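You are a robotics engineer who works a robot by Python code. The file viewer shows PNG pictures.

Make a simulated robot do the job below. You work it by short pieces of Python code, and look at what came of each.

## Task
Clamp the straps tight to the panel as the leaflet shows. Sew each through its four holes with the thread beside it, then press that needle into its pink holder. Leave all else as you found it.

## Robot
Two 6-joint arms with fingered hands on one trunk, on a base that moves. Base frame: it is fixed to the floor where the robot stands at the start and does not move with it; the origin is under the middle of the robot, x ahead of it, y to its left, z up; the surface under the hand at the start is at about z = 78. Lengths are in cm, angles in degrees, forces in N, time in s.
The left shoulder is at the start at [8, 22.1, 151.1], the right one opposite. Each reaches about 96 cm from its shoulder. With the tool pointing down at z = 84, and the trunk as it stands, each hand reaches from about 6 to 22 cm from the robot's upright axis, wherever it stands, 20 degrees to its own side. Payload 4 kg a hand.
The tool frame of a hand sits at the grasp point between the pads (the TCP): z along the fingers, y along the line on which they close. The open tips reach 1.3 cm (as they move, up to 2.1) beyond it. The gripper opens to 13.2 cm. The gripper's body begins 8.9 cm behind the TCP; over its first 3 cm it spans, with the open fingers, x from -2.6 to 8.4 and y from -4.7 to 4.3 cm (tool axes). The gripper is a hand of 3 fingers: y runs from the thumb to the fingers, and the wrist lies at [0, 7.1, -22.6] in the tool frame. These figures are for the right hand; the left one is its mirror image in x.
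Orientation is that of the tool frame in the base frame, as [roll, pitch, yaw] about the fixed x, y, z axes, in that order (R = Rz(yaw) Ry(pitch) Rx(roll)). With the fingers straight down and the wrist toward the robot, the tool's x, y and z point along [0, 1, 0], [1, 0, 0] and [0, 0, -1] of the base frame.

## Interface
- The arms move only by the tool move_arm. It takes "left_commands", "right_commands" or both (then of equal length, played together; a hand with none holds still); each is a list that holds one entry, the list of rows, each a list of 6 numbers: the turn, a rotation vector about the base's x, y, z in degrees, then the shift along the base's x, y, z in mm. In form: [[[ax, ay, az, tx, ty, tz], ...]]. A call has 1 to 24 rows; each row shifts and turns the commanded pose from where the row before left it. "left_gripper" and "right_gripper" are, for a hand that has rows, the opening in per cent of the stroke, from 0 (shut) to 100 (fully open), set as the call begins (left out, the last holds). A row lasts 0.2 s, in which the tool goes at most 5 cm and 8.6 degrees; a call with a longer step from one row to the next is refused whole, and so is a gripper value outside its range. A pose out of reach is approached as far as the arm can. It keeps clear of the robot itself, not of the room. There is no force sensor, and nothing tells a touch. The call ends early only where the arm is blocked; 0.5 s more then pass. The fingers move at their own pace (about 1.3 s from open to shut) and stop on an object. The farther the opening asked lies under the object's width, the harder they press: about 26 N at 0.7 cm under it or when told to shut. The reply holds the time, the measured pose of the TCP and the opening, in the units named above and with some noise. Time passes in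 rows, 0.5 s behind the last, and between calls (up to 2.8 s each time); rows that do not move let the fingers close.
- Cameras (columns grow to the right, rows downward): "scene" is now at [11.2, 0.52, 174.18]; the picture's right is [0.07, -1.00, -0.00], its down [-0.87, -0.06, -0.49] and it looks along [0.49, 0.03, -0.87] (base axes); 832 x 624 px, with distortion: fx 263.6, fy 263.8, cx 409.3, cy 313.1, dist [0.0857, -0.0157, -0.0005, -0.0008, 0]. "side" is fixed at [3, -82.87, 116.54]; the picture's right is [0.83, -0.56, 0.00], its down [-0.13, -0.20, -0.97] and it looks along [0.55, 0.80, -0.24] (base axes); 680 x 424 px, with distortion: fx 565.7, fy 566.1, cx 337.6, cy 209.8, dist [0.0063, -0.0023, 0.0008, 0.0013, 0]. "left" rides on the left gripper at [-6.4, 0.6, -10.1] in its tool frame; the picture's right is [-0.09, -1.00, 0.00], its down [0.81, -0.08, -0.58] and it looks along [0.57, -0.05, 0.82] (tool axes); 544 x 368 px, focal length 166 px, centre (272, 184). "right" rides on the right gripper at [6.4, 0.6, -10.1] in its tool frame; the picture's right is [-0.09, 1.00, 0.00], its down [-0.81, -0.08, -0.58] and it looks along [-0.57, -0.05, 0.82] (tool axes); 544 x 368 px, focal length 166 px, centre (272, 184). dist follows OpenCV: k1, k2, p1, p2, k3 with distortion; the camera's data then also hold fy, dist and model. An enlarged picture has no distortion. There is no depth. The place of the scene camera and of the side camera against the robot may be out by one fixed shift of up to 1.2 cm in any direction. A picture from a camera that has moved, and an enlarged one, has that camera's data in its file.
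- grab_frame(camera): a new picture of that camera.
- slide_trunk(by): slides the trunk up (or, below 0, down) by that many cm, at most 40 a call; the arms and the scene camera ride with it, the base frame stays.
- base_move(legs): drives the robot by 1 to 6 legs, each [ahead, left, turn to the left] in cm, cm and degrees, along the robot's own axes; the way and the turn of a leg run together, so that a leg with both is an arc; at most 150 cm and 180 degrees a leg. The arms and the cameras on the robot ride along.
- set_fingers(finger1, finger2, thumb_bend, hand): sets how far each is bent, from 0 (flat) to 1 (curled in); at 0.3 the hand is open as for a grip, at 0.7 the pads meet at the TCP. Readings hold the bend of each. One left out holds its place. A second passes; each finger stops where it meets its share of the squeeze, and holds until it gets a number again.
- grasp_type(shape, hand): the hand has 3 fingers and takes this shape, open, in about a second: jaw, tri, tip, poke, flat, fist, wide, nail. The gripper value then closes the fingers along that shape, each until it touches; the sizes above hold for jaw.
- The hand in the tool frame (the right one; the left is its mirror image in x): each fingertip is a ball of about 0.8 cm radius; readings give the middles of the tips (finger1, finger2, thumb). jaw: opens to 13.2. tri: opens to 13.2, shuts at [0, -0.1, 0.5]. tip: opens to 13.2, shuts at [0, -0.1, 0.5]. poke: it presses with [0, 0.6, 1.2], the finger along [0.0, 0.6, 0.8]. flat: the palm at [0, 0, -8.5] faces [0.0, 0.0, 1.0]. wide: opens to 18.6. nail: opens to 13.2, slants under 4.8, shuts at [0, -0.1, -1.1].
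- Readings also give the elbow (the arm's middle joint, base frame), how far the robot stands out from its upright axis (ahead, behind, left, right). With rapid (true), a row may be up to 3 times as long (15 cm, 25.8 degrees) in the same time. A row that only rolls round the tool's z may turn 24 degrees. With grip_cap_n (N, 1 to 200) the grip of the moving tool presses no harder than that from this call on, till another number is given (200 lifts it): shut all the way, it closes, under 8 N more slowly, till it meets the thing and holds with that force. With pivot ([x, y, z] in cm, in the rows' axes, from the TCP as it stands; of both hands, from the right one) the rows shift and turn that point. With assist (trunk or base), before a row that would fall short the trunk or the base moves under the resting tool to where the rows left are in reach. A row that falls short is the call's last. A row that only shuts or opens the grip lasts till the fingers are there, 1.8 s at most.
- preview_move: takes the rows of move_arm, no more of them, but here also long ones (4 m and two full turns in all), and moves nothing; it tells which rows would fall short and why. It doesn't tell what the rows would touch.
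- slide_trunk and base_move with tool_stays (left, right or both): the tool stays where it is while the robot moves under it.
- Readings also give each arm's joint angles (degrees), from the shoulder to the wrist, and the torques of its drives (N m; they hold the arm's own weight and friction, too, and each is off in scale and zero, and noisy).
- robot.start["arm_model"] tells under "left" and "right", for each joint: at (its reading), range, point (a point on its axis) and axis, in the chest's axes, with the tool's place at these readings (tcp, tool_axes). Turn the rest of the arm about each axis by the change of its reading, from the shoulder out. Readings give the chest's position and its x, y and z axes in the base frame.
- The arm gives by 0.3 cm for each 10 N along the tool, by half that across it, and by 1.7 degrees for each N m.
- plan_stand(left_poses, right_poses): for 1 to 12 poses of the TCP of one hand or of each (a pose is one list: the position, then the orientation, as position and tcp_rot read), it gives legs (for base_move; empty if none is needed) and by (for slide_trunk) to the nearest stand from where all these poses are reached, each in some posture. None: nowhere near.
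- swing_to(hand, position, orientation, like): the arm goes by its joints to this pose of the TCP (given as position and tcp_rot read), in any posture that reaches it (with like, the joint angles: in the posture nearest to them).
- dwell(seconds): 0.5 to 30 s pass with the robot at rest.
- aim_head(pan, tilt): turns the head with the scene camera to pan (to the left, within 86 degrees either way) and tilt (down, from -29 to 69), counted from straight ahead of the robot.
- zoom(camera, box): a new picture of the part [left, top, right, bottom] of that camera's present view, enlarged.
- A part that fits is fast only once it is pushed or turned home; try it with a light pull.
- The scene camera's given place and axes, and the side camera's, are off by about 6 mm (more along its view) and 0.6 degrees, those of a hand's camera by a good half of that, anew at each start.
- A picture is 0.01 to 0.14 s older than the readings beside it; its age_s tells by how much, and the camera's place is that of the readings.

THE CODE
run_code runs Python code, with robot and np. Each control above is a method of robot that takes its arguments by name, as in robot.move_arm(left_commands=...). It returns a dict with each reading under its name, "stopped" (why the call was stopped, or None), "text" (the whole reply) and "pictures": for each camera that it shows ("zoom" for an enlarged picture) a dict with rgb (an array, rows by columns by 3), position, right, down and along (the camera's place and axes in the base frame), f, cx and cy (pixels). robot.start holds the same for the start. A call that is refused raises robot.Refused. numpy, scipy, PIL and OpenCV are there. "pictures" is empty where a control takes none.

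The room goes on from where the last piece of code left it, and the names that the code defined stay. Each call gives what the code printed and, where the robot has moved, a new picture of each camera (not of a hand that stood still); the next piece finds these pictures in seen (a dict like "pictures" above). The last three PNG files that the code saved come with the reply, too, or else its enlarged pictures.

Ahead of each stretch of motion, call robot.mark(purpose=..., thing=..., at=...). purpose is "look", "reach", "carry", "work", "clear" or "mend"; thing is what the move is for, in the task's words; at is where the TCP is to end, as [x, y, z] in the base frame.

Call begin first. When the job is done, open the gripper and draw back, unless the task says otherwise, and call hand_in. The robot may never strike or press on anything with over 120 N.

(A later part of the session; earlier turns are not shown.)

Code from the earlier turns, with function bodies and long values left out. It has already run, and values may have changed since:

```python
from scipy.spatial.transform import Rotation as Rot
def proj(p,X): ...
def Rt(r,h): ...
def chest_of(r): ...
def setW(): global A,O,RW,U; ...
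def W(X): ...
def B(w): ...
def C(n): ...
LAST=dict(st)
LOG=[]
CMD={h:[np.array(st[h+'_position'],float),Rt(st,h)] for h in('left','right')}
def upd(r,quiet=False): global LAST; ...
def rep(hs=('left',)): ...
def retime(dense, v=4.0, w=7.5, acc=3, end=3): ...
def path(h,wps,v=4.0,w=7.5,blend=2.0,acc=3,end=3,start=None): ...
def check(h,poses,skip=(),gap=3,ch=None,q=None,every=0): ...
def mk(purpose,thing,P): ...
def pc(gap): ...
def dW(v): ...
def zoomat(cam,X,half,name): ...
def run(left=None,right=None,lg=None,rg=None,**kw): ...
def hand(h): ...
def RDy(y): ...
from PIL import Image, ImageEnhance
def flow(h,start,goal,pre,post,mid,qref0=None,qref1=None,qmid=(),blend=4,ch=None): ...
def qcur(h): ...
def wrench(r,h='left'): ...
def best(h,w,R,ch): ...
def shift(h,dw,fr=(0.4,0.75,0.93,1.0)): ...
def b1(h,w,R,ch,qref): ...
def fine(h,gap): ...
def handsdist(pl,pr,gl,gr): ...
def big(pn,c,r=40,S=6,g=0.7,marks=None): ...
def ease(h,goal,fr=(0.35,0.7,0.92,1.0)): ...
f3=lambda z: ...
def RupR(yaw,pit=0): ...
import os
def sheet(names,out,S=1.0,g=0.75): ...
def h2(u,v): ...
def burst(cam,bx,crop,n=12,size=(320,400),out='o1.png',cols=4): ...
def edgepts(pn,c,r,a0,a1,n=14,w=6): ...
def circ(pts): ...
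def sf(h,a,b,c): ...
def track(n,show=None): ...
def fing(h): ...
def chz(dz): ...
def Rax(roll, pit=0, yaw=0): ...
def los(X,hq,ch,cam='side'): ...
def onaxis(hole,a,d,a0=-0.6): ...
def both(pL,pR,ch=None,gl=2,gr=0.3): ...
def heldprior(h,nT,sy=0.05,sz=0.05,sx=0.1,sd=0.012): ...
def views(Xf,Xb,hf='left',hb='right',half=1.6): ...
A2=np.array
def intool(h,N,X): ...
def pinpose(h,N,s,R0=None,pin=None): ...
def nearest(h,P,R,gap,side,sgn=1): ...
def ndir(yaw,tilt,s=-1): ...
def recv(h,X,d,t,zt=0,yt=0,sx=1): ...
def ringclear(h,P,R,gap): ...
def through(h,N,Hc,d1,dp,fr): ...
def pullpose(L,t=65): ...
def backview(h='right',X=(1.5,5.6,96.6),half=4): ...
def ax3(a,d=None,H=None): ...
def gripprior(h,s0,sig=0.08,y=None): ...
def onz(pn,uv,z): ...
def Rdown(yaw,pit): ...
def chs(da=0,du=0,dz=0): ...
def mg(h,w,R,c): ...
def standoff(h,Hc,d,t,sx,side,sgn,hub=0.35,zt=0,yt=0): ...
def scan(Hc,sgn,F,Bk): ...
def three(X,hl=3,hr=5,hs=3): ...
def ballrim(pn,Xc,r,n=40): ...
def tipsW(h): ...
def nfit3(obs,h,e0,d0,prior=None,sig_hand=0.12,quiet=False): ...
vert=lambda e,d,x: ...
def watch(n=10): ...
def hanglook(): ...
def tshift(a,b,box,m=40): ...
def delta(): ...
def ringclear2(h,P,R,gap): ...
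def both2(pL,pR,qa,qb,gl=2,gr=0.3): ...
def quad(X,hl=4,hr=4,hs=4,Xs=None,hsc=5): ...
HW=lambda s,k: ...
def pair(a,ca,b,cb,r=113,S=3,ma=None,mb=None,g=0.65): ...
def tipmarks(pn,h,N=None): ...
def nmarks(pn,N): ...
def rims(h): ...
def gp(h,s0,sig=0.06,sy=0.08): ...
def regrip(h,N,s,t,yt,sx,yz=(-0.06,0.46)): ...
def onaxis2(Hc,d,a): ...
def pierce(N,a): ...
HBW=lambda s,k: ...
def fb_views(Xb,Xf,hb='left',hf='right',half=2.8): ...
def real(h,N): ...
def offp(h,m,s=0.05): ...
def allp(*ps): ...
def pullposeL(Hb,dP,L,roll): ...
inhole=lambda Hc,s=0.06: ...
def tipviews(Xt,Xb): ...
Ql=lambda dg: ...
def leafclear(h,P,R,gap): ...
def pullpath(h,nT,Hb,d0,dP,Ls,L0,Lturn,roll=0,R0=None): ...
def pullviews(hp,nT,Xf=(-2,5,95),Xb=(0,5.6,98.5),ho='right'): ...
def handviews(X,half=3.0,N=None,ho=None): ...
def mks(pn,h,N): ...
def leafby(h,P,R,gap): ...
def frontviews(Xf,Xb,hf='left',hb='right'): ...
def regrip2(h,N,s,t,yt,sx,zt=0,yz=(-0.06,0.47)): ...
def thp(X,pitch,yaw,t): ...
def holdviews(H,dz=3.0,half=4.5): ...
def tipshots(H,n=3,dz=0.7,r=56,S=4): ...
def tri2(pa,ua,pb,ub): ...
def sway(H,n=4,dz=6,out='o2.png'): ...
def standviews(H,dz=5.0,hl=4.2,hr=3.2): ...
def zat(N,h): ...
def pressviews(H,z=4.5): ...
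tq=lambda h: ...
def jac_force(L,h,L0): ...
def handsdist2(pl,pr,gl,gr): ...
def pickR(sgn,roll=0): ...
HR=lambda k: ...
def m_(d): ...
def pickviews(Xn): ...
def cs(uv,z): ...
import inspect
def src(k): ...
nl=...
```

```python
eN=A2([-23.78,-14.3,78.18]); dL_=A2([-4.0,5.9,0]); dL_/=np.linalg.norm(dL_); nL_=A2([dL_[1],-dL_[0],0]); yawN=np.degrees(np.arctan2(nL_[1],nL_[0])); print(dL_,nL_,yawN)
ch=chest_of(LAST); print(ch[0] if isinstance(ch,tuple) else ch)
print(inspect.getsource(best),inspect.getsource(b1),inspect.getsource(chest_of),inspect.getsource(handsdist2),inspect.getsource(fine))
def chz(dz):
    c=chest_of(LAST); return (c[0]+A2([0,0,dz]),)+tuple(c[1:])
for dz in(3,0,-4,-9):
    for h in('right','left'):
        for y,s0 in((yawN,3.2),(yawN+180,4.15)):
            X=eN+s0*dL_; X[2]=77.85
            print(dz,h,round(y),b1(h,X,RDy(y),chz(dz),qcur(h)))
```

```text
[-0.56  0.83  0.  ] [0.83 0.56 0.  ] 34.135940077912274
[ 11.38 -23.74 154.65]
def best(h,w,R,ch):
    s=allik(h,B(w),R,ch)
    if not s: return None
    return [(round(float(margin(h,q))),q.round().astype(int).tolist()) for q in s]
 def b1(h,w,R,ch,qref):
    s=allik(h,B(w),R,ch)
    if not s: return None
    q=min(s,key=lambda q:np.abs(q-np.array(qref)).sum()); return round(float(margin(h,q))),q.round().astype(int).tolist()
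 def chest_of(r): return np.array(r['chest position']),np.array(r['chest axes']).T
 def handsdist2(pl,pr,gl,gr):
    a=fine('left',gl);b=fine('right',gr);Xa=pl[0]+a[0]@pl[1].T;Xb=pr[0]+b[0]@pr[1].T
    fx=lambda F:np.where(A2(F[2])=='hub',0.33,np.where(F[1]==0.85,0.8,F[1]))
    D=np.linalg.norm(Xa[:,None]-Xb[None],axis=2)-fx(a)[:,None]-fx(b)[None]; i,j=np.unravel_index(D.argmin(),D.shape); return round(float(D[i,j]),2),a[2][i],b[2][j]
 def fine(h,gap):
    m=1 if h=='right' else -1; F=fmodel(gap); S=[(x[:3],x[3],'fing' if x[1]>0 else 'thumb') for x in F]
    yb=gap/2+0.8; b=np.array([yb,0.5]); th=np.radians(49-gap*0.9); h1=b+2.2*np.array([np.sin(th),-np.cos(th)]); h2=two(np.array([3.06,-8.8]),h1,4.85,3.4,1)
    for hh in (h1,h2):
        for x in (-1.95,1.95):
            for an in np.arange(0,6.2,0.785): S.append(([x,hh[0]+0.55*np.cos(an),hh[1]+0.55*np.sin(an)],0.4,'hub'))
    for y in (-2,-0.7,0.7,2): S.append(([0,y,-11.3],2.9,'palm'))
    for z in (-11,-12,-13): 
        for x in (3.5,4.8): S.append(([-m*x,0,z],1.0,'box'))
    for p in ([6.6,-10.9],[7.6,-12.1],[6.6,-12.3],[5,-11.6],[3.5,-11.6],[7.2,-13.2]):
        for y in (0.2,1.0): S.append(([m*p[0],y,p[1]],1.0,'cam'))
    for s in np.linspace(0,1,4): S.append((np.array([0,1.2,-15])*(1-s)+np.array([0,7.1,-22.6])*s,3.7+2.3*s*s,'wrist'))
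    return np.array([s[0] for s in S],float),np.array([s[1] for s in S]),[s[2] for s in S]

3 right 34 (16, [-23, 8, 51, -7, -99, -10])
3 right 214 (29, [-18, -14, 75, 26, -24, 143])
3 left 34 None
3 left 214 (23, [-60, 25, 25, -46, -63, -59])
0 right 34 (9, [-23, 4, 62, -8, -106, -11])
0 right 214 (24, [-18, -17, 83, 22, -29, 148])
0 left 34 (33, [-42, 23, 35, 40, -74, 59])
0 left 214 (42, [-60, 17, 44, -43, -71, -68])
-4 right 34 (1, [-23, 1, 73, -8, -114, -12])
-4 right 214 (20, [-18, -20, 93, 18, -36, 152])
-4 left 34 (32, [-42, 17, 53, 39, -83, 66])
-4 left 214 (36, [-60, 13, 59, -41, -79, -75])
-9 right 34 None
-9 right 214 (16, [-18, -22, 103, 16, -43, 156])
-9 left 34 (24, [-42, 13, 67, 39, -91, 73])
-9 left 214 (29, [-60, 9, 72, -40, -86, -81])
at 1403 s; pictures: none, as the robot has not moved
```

```python
s0N=4.2; Xg=eN+s0N*dL_; Rg=RDy(yawN+180); Ph=B([Xg[0],Xg[1],78.7])-Rg@[0,-0.03,0]
P,R=CMD['right']; P1=P+[0,0,3.0]
mk('mend','right needle',Ph)
run(right=path('right',[(P1,R)],v=1.5,acc=2,end=2))
r=robot.grasp_type(shape='nail',hand='right'); upd(r)
dR_=flow('right',tuple(CMD['right']),(Ph,Rg),A2([0,0,1.0]),A2([0,0,3.0]),[(P1+Ph)/2+[0,0,4.5]],qref1=[-18,-17,83,22,-29,148],blend=2)
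pR=retime(dR_,2.5,8.0); check('right',pR,gap=1.6,skip=('table',),every=5); print(min(handsdist(tuple(CMD['left']),p,1.6,1.6) for p in pR))
run(right=pR,rg=pc(1.6)); rep(('right',)); fing('right'); w0=wrench(LAST,'right'); print(w0)
Xn=B(Xg); zoomat('right',Xn,4.2,'v_right'); zoomat('side',Xn,2.6,'v_side'); zoomat('left',Xn,3,'v_left'); zoomat('scene',Xn,4,'v_scene'); [os.remove(n+'.png') for n in('v_left','v_right','v_side','v_scene')]
N0={'e':B(eN),'d':dW(dL_)}
pair('v_side',(340,190),'v_right',(272,184),r=170,S=2,ma=nmarks('v_side',N0),mb=nmarks('v_right',N0)); sheet(['v_left','v_scene'],'o1.png')
```

```text
0 [-25.4  -5.3  83.3] [ -24.    3.   73.   19. -112.   29.] [(11.3, 'sR', 'wrist'), (12.3, 'pan', 'wrist')]
   5 [-25.6  -6.7  84.6] [-28.  -4.  86.  21. -97.  65.] [(13.2, 'holdR', 'tip'), (14.8, 'spoolR', 'tip')]
   10 [-25.9  -8.6  84.6] [-29.  -9.  91.  18. -78. 100.] [(13.3, 'holdR', 'tip'), (14.5, 'nutR', 'cam')]
   15 [-26.1 -10.2  83.4] [-25. -14.  93.  16. -58. 129.] [(14.0, 'holdR', 'tip'), (14.3, 'nutR', 'cam')]
   20 [-26.2 -10.8  81.1] [-18. -19.  91.  19. -34. 152.] [(12.0, 'holdR', 'finger'), (13.8, 'spoolR', 'finger')]
right 23 rows; ikerr 0.0 joint margin (np.float64(3.1), 0, array([ -24.,    3.,   73.,   19., -112.,   29.])) max step 8 end q [-18. -18.  85.  21. -31. 149.] 
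   clear [(11.3, 'sR', 'wrist', 0), (11.4, 'holdR', 'finger', 22), (12.3, 'pan', 'wrist', 0), (13.4, 'spoolR', 'finger', 22)]
(np.float64(7.3), 'fing', 'wrist')
right t 1411.1 W [-25.98 -10.8   78.57] meas-cmd [ 0.18  0.04 -0.13] [ 0.   0.1 -0.1] gap 1.58 q [-18. -18.  85.  21. -30. 149.]
right t 1411.1 [[1.22, 1.63, -1.09], [-1.23, 1.6, -1.14], [-0.03, -1.7, -1.24]] D 3.31
(array([-0.96, -0.09]), array([ 0.08, -0.22, -0.15]))
Traceback (most recent call last):
  File "code676", line 11, in <module>
    pair('v_side',(340,190),'v_right',(272,184),r=170,S=2,ma=nmarks('v_side',N0),mb=nmarks('v_right',N0)); sheet(['v_left','v_scene'],'o1.png')
                                                             ~~~~~~^^^^^^^^^^^^^
  File "code504", line 6, in nmarks
    def nmarks(pn,N): return [np.array([N['e']+s*N['d']-N['off'].get(PICS[pn]['cam'],0) for s in(0,0.78,2,3,4,5,6,6.6,7.2)])]
                                                        ~^^^^^^^
KeyError: 'off'
at 1412 s; pictures: scene, right, side, 3375_zoom.png, 3377_zoom.png, 3379_zoom.png
```

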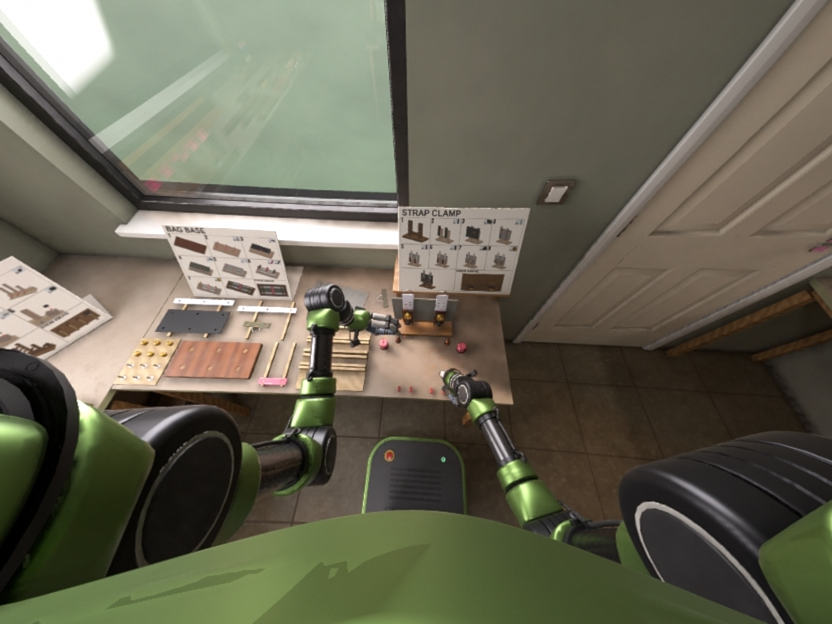

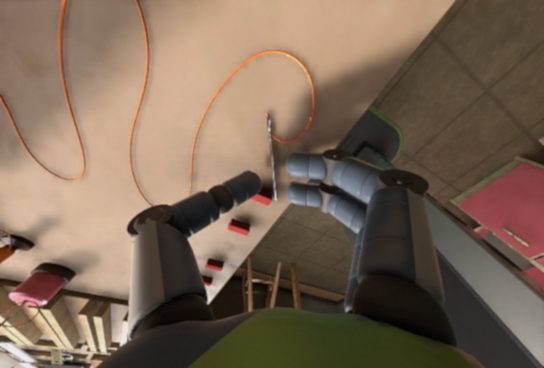

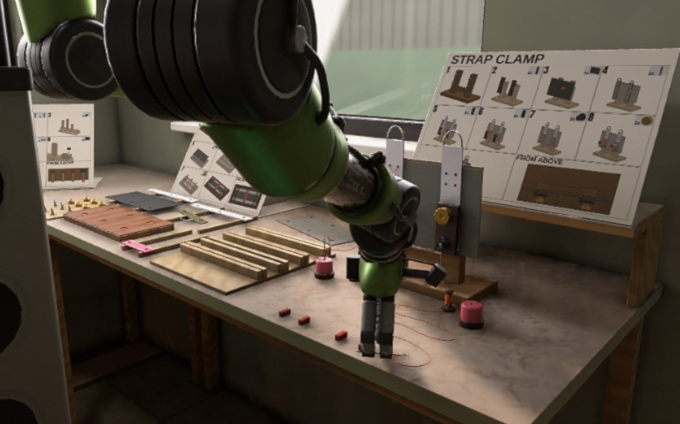

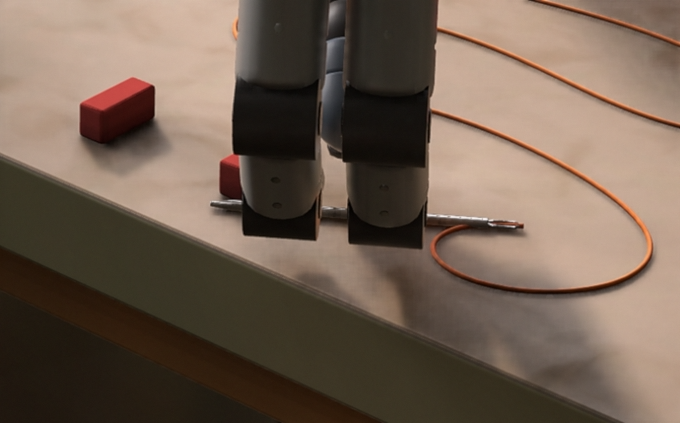

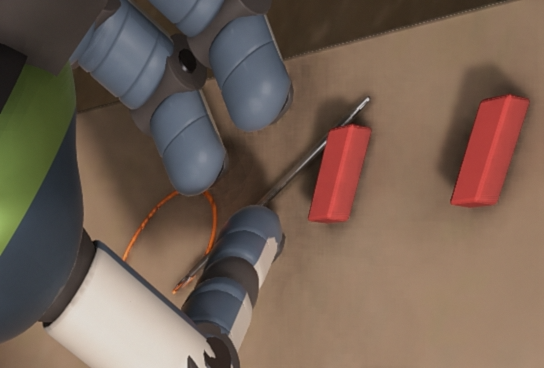

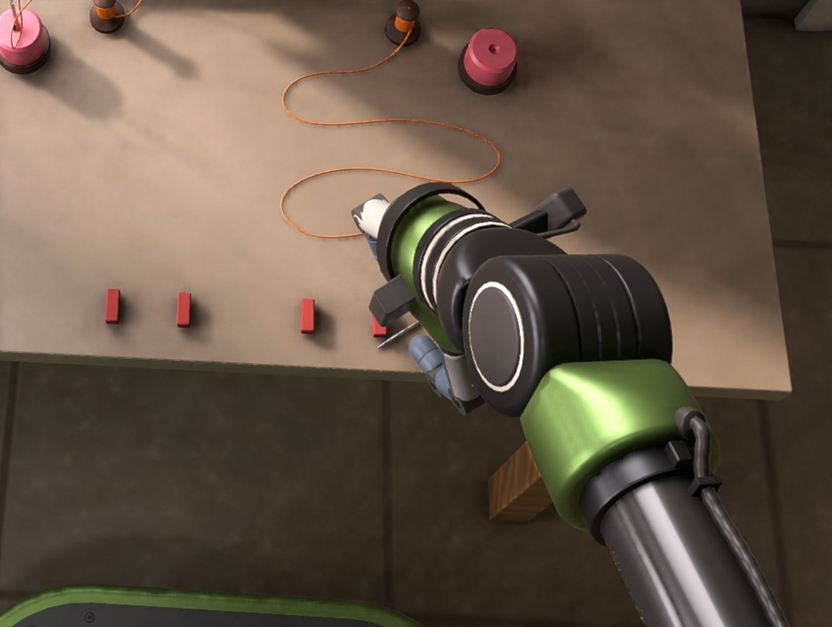

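```python
N0['off']={}
P,R=CMD['right']; Pd=P.copy(); Pd[2]=77.9; Pd=Pd+dW([-0.08,-0.03,0])
mk('mend','right needle',Pd)
run(right=ease('right',(Pd,R),(0.35,0.65,0.85,0.95,1.0))); rep(('right',)); fing('right'); print(wrench(LAST,'right'))
zoomat('left',Xn,2.5,'a_left'); os.remove('a_left.png')
run(right=[tuple(CMD['right'])]*2,rg=0,grip_cap_n=5); rep(('right',)); fing('right'); print(wrench(LAST,'right'))
zoomat('left',Xn,2.5,'b_left'); zoomat('side',Xn,2.6,'b_side'); zoomat('right',Xn,4.2,'b_right'); [os.remove(n+'.png') for n in('b_left','b_side','b_right')]
sheet(['a_left','b_left','b_side','b_right'],'o1.png')
```

```text
right t 1413.8 W [-26.08 -10.76  77.98] meas-cmd [0.17 0.11 0.08] [ 0.1  0.1 -0. ] gap 1.58 q [-18. -17.  84.  22. -29. 148.]
right t 1413.8 [[1.22, 1.63, -1.09], [-1.23, 1.6, -1.14], [-0.03, -1.7, -1.24]] D 3.31
(array([-1.26, -0.16]), array([ 0.07, -0.29, -0.25]))
right t 1415.6 W [-26.15 -10.8   77.77] meas-cmd [ 0.09  0.07 -0.13] [ 0.   0.1 -0. ] gap 0.0 q [-18. -17.  83.  22. -29. 148.]
right t 1415.6 [[1.19, 0.43, -1.15], [-1.18, 0.54, -1.14], [0.0, -0.47, -1.33]] D 0.95
(array([-0.52, -0.01]), array([-0.1 , -0.12, -0.04]))
at 1416 s; pictures: scene, right, side, o1.png
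```

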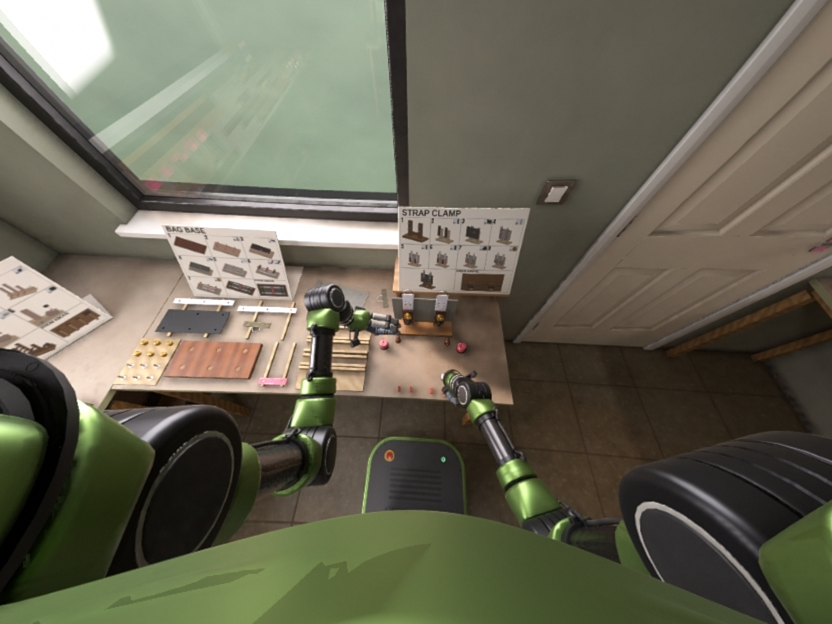

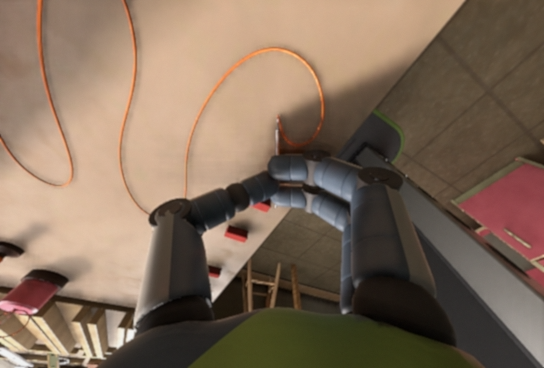

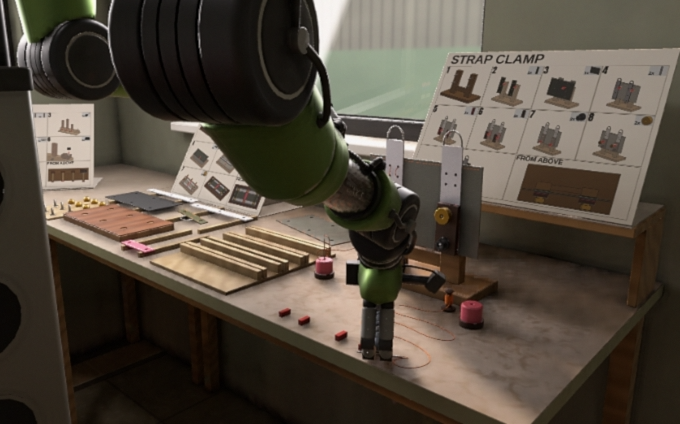

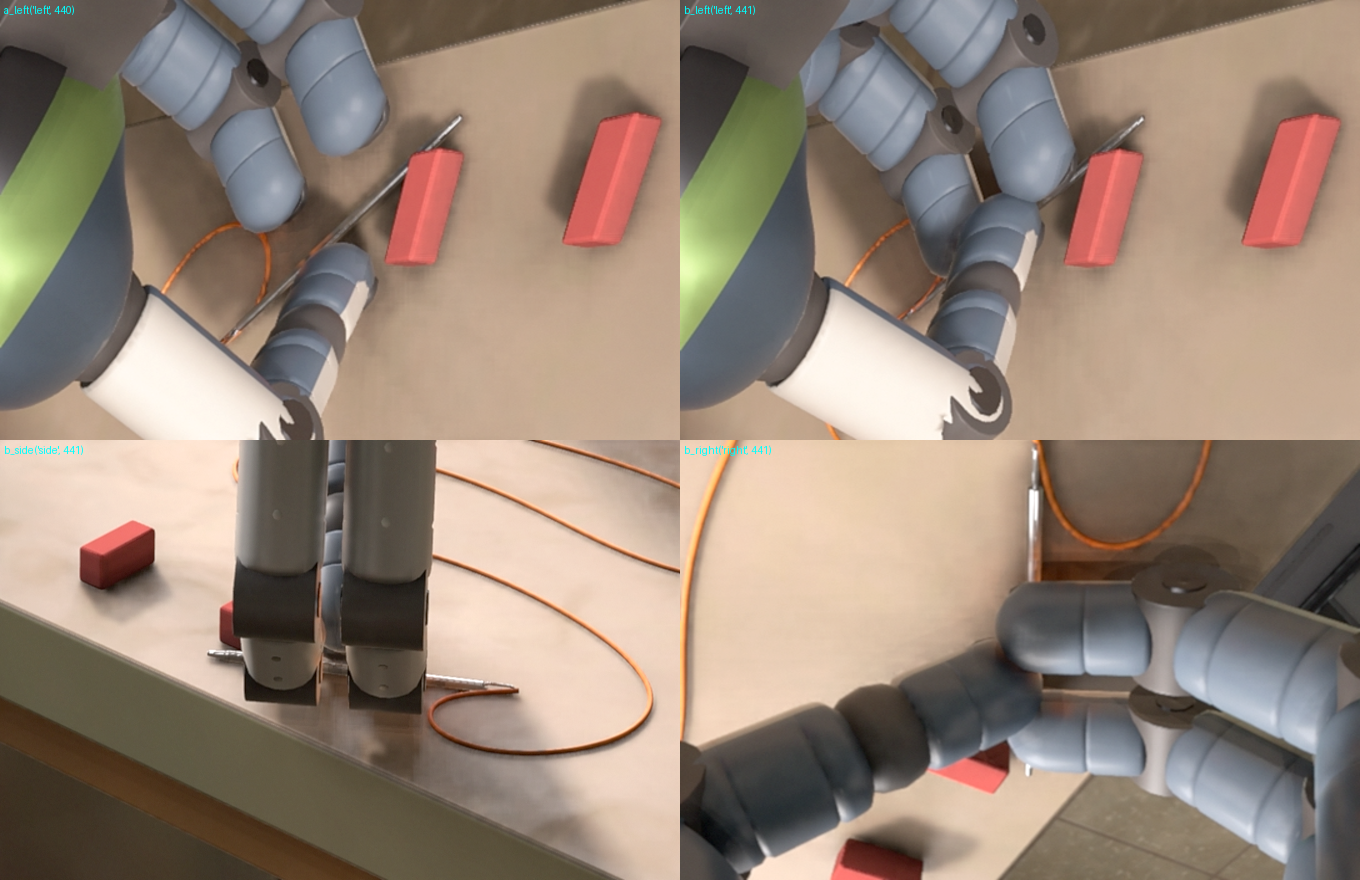

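```python
P,R=CMD['right']; mk('mend','right needle',P+[0,0,1.6])
run(right=[(P+[0,0,z],R) for z in(0.3,0.8,1.3,1.6)],rg=0,grip_cap_n=5); rep(('right',)); fing('right')
zoomat('left',Xn+[0,0,1],2.8,'b_left'); zoomat('side',Xn+[0,0,1],2.6,'b_side'); zoomat('right',Xn+[0,0,1.6],4.5,'b_right'); zoomat('scene',Xn,4.2,'b_scene'); [os.remove(n+'.png') for n in('b_left','b_side','b_right','b_scene')]
sheet(['b_left','b_scene','b_side','b_right'],'o1.png')
```

```text
right t 1417.1 W [-26.09 -10.89  79.42] meas-cmd [ 0.15 -0.02 -0.08] [ 0.  0. -0.] gap 0.0 q [-18. -18.  87.  20. -32. 150.]
right t 1417.1 [[1.19, 0.43, -1.15], [-1.18, 0.54, -1.14], [0.0, -0.47, -1.33]] D 0.95
at 1418 s; pictures: scene, right, side, o1.png
```

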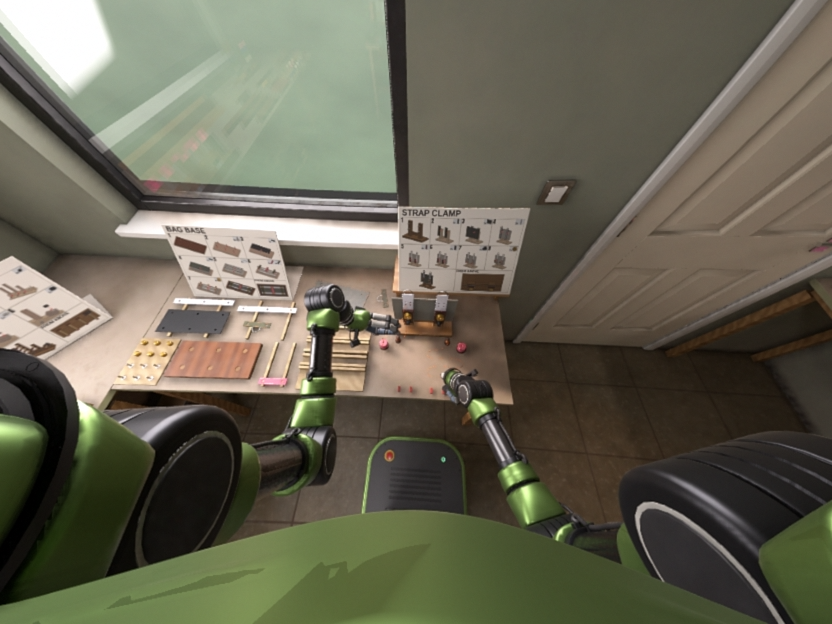

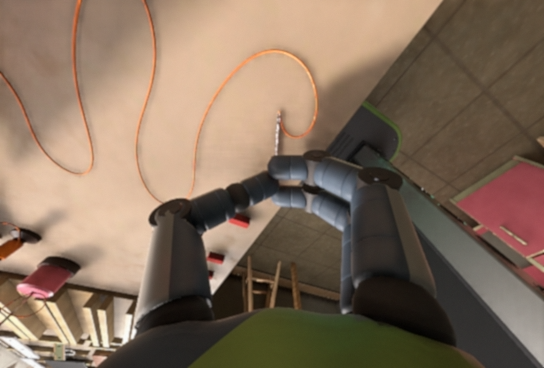

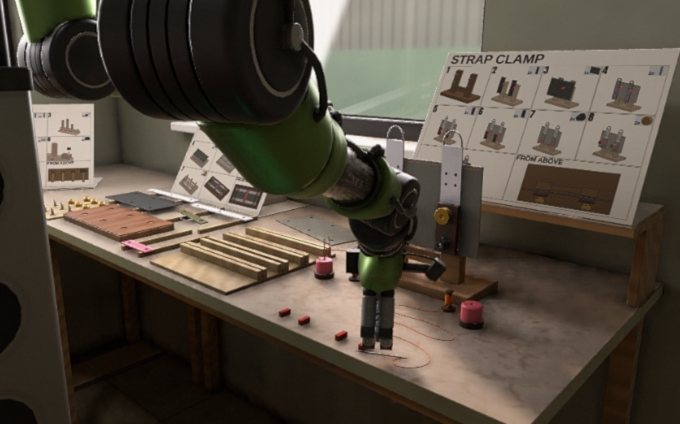

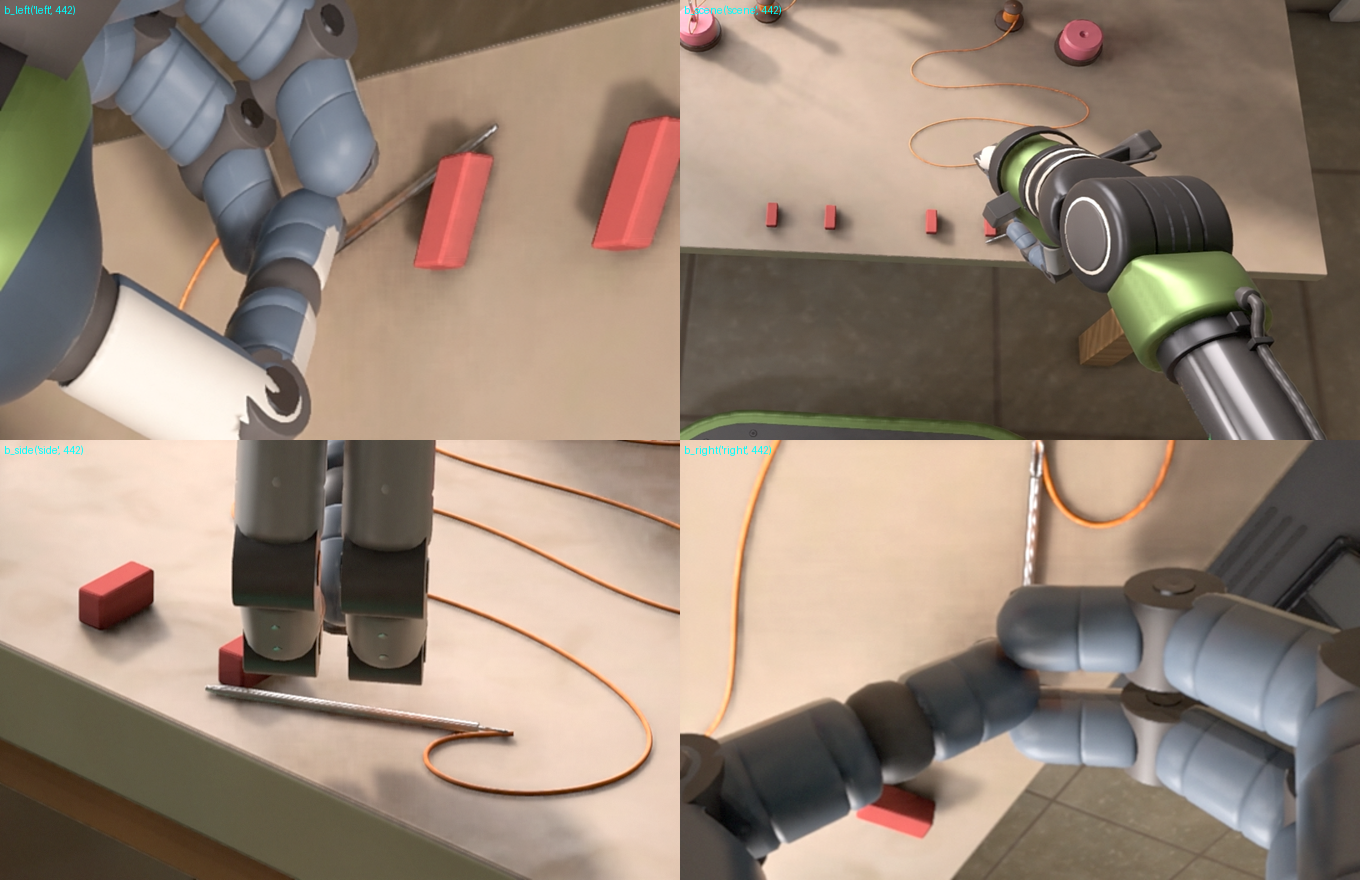

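```python
print('side tip',onz('b_side',(205,248),78.18),'eye',onz('b_side',(513,294),78.18),'left tip',onz('b_left',(498/1.25,126/1.196),78.18))
print('block',onz('b_left',(494/1.25,155/1.196),78.87),onz('b_left',(442/1.25,154/1.196),78.87),onz('b_side',(219,204),78.87))
r0=[r for r in LOG if abs(r['t']-638.9)<0.05][0]; P0=A2(r0['right_position']); R0=Rt(r0,'right'); tp=A2(r0['right_fingertips'])
ims=[]
for pn in('n_side','n_left'):
    c=C(pn); X0=P0+R0@tp[1]; v=R0.T@(X0-c['position']); print(pn,'view',(v/np.linalg.norm(v)).round(2),'tips',[proj(c,P0+R0@t).round(1).tolist() for t in tp],'axes',[(proj(c,X0+R0[:,k])-proj(c,X0)).round(1).tolist() for k in range(3)])
    ims.append(big(pn,proj(c,P0+R0@[0,0,-0.8]),r=68,S=5,g=0.6))
im=Image.new('RGB',(1360,680)); im.paste(ims[0],(0,0)); im.paste(ims[1],(680,0)); im.save('o1.png')
P,R=hand('right'); zoomat('side',P+R@[0,0,-0.8],1.0,'c_side'); zoomat('left',P+R@[0,0,-0.8],1.5,'c_left'); os.remove('c_side.png'); os.remove('c_left.png')
pair('c_side',(340,212),'c_left',(272,184),r=113,S=3,g=0.5)
c=C('c_side'); tp=A2(LAST['right_fingertips']); print([proj(c,P+R@t).round(1).tolist() for t in tp],[(proj(c,P+R[:,k])-proj(c,P)).round(1).tolist() for k in range(3)])
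```

```text
side tip [-28.11  -8.44  78.18] eye [-25.06 -14.94  78.18] left tip [-27.58  -7.87  78.18]
block [-26.95  -7.2   78.87] [-27.13  -8.59  78.87] [-27.27  -8.15  78.87]
n_side view [ 0.86 -0.44  0.24] tips [[365.5, 206.3], [330.7, 207.8], [322.2, 188.1]] axes [[17.4, 0.2], [26.1, 16.7], [-15.2, 30.4]]
n_left view [ 0.17  0.77 -0.62] tips [[327.0, 255.4], [231.7, 80.9], [230.2, 200.8]] axes [[45.2, 76.3], [44.5, -21.1], [72.8, -5.2]]
[[391.4, 210.0], [286.9, 205.5], [341.9, 181.4]] [[43.6, 3.1], [-3.1, 20.6], [-0.9, 39.6]]
at 1422 s; pictures: o1.png, o2.png
```

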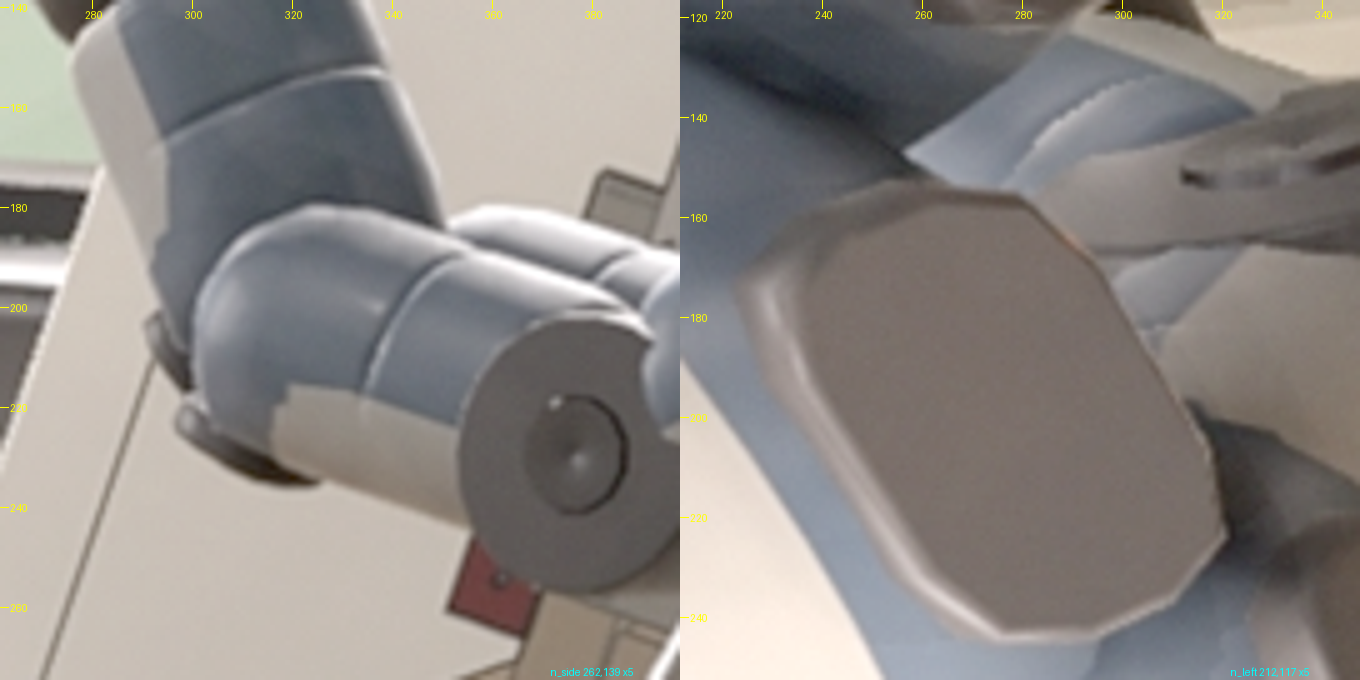

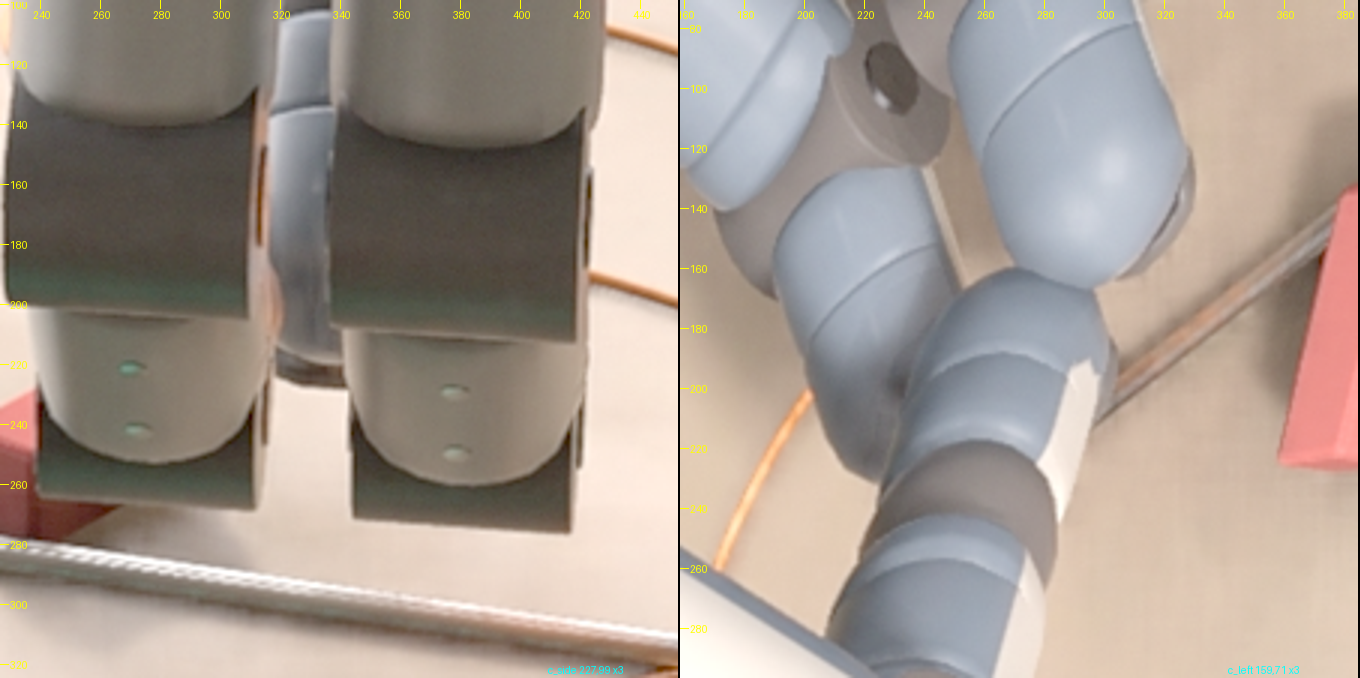

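```python
eN=A2([-25.06,-14.94,78.18]); dL_=A2([-3.05,6.5,0]); dL_/=np.linalg.norm(dL_); nL_=A2([dL_[1],-dL_[0],0]); yawN=np.degrees(np.arctan2(nL_[1],nL_[0]))
Xg=eN+4.25*dL_; Rg=RDy(yawN+180); Pg=B([Xg[0]-0.12,Xg[1]-0.04,77.8])-Rg@[0,-0.22,0]
mk('mend','right needle',Pg)
pR=path('right',[(Pg+[0,0,1.1],Rg),(Pg,Rg)],v=0.5,w=4,blend=0.3,acc=2,end=3); check('right',pR,gap=1,skip=('table',))
run(right=pR,rg=pc(1.0)); rep(('right',)); fing('right')
Xn=B(Xg); zoomat('right',Xn,4.2,'a_right'); zoomat('left',Xn,2.2,'a_left')
run(right=shift('right',[0,0,-0.15],(0.5,1,1)),rg=0,grip_cap_n=9); rep(('right',)); fing('right')
zoomat('left',Xn,2.2,'b_left')
run(right=[tuple(CMD['right'])]*3,rg=0,grip_cap_n=24); rep(('right',)); fing('right')
zoomat('left',Xn,2.2,'c_left'); zoomat('side',Xn,2.6,'c_side'); zoomat('right',Xn,4.2,'c_right'); [os.remove(n+'.png') for n in('a_left','b_left','c_left','a_right','c_side','c_right')]
sheet(['a_right','a_left','c_right','c_left','c_side','b_left'],'o1.png')
```

```text
right 6 rows; ikerr 0.0 joint margin (np.float64(1.2), 3, array([-21., -19.,  85.,   6., -27., 171.])) max step 9 end q [-21. -19.  84.   7. -26. 171.] 
   clear [(11.5, 'holdR', 'finger', 5), (13.7, 'spoolR', 'finger', 0), (17.2, 'standbase', 'finger', 0)]
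right t 1423.6 W [-27.07 -11.16  77.86] meas-cmd [0.12 0.07 0.06] [ 0.3 -0.2  0.1] gap 0.96 q [-21. -19.  84.   7. -25. 170.]
right t 1423.6 [[1.22, 1.29, -1.08], [-1.24, 1.29, -1.11], [0.0, -1.36, -1.16]] D 2.65
right t 1425.4 W [-26.96 -11.17  77.57] meas-cmd [ 0.22  0.05 -0.08] [ 0.3 -0.1  0.1] gap 0.0 q [-21. -19.  84.   7. -25. 171.]
right t 1425.4 [[1.24, 0.44, -1.08], [-1.17, 0.4, -1.19], [0.04, -0.64, -1.42]] D 1.06
right t 1426.8 W [-27.13 -11.15  77.61] meas-cmd [ 0.06  0.08 -0.04] [ 0.3 -0.1  0.2] gap 0.0 q [-21. -19.  84.   7. -25. 171.]
right t 1426.8 [[1.16, 0.25, -1.16], [-1.2, 0.2, -1.21], [-0.01, -0.21, -1.53]] D 0.43
at 1428 s; pictures: scene, right, side, o1.png
```

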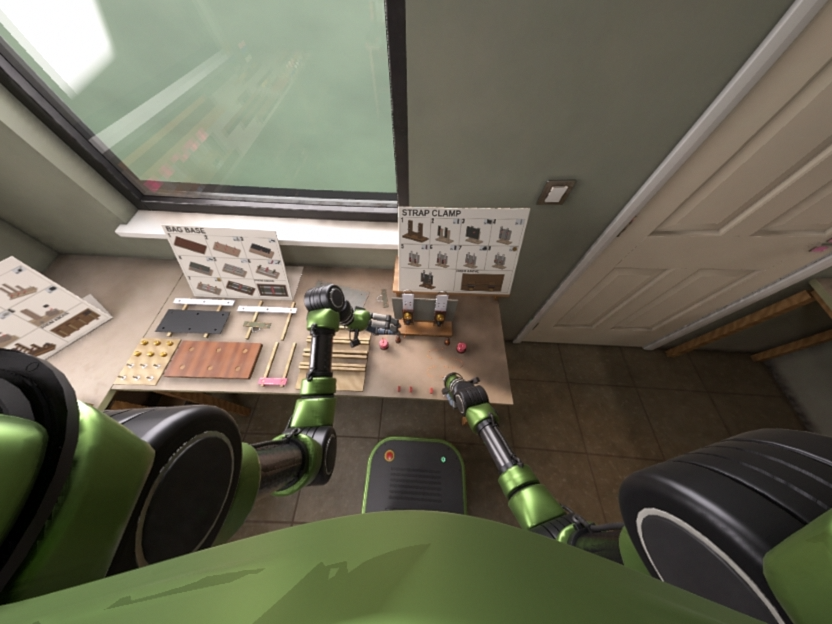

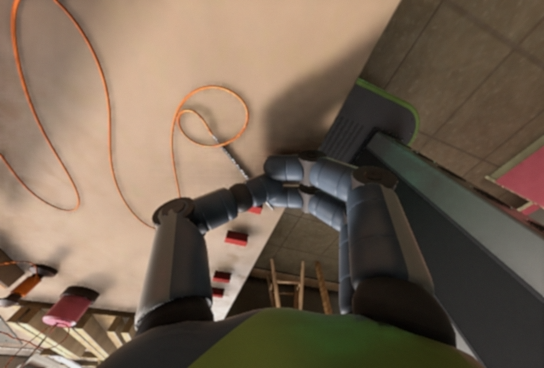

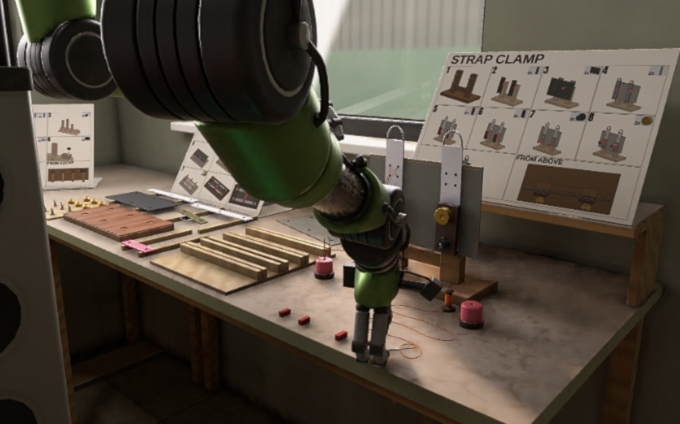

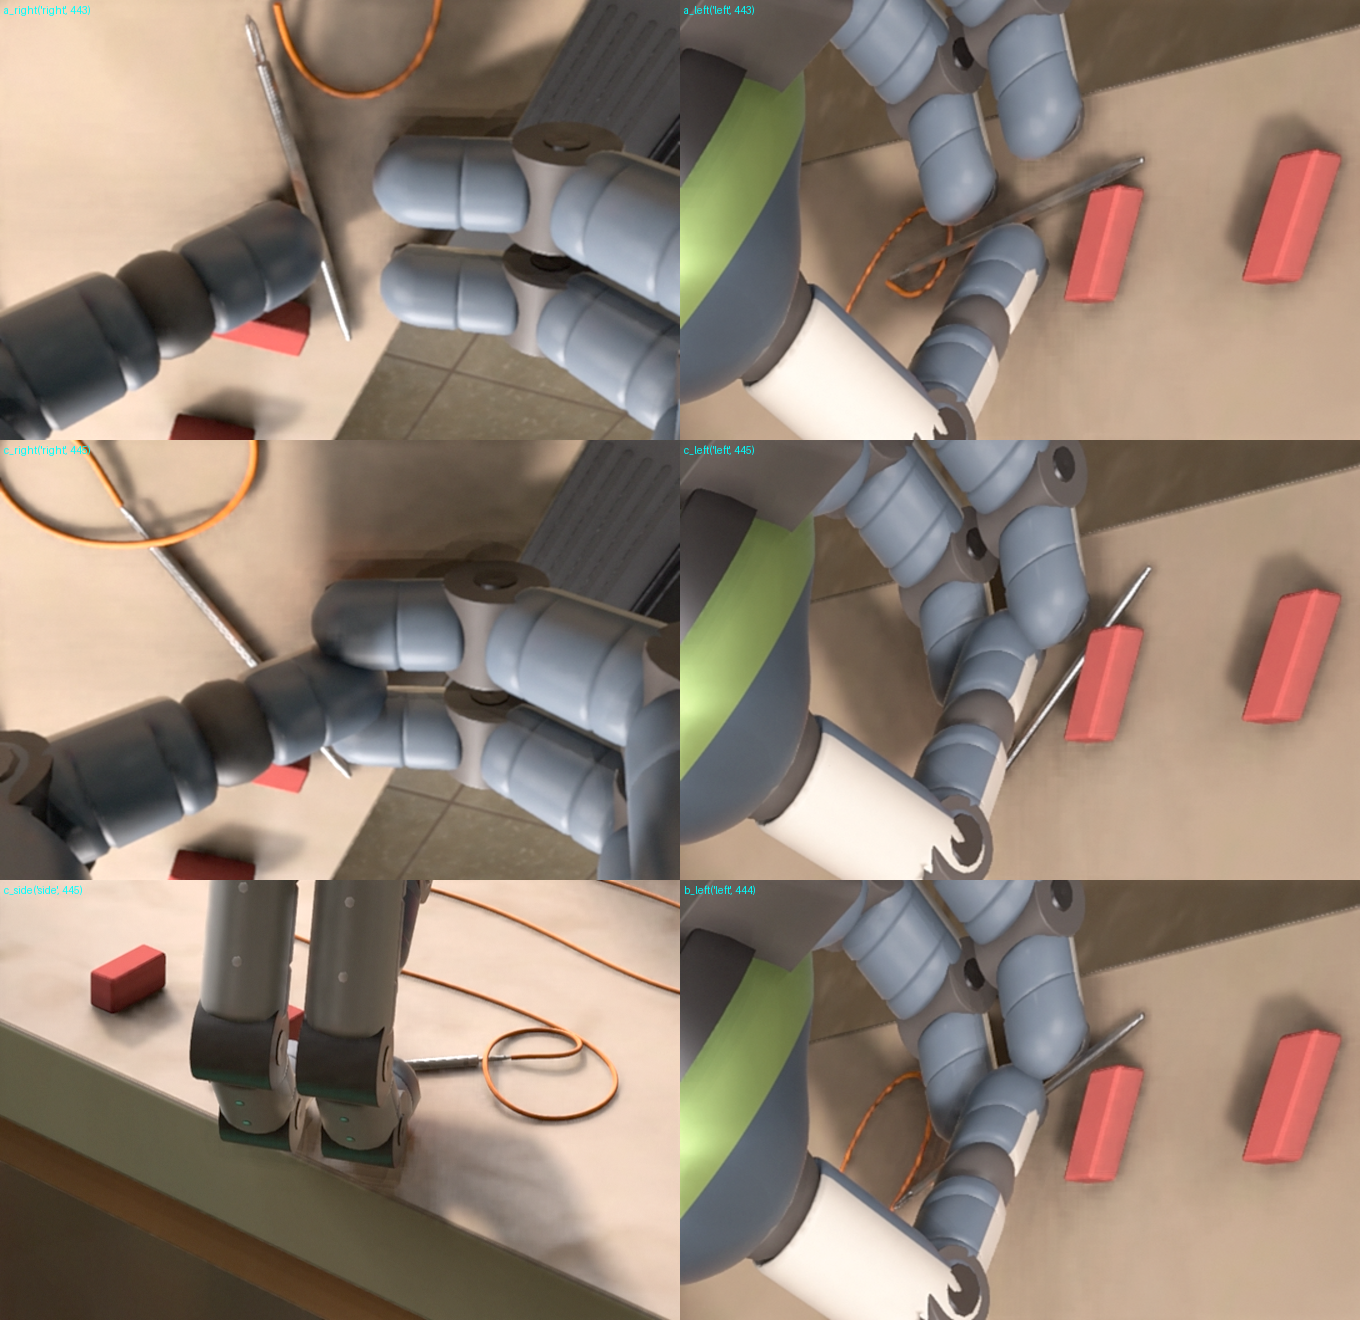

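```python
e1=onz('c_side',(512,177/1.038),78.18); s1=onz('c_side',(412,186/1.038),78.18); t1=onz('c_right',(350/1.25,337/1.196),78.18); e2=onz('c_right',(120/1.25,65/1.196),78.18); print(e1,s1,e2,t1)
eN=e1.copy(); dL_=(t1-e2)/np.linalg.norm(t1-e2); nL_=A2([dL_[1],-dL_[0],0]); yawN=np.degrees(np.arctan2(nL_[1],nL_[0])); print(dL_,yawN,np.linalg.norm(t1-e2))
for c in((-27.17,-8.75),(-25.17,-8.75),(-25.17,-7.95)): v=A2([*c,78.18])-eN; print('block s,n',round(v@dL_,2),round(v@nL_,2))
sb=(A2([-25.17,-8.75,78.18])-eN)@dL_; s0N=sb-1.15
Xg=eN+s0N*dL_; Rg=RDy(yawN+180)@Rot.from_euler('x',-8,degrees=True).as_matrix(); print('z axis',RW.T@Rg[:,2],'y',RW.T@Rg[:,1],'s0',s0N)
if (RW.T@Rg[:,1])[2]<0: Rg=RDy(yawN+180)@Rot.from_euler('x',8,degrees=True).as_matrix()
Ph=B([Xg[0]-0.12,Xg[1]-0.04,79.1])-Rg@[0,-0.15,-0.25]
P,R=CMD['right']; mk('mend','right needle',Ph)
pR=path('right',[(P+[0,0,1.6],R),(Ph+[0,0,0.4],Rg),(Ph,Rg)],v=0.9,w=6,blend=0.6,acc=2,end=3); check('right',pR,gap=1,skip=('table',))
run(right=pR[:2],rg=0,grip_cap_n=5); run(right=pR[2:],rg=pc(1.0)); rep(('right',)); fing('right')
Xn=B(eN+3*dL_); quad(Xn,3,4.6,2.8,hsc=4)
```

```text
[-22.6  -12.85  78.18] [-24.52 -11.37  78.18] [-22.57 -12.76  78.18] [-28.14  -8.21  78.18]
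[-0.77  0.63  0.  ] 50.71176349361258 7.196937179313954
block s,n 6.13 0.28
block s,n 4.58 1.54
block s,n 5.09 2.16
z axis [-0.09 -0.11 -0.99] y [-0.63 -0.77  0.14] s0 3.430531776241175
right 8 rows; ikerr 0.0 joint margin (np.float64(1.3), 0, array([-21., -19.,  85.,   7., -26., 171.])) max step 10 end q [-17. -12.  83.  24. -46. 133.] 
   clear [(9.8, 'holdR', 'cam', 7), (12.6, 'spoolR', 'cam', 7), (15.4, 'nutR', 'cam', 6), (17.0, 'standbase', 'finger', 4)]
right t 1430.8 W [-25.36 -10.8   78.78] meas-cmd [ 0.14  0.05 -0.09] [-0.1 -0.   0.2] gap 0.92 q [-17. -12.  83.  24. -45. 133.]
right t 1430.8 [[1.2, 1.29, -1.03], [-1.18, 1.28, -1.08], [-0.06, -1.36, -1.27]] D 2.65
at 1432 s; pictures: scene, right, side, o1.png
```

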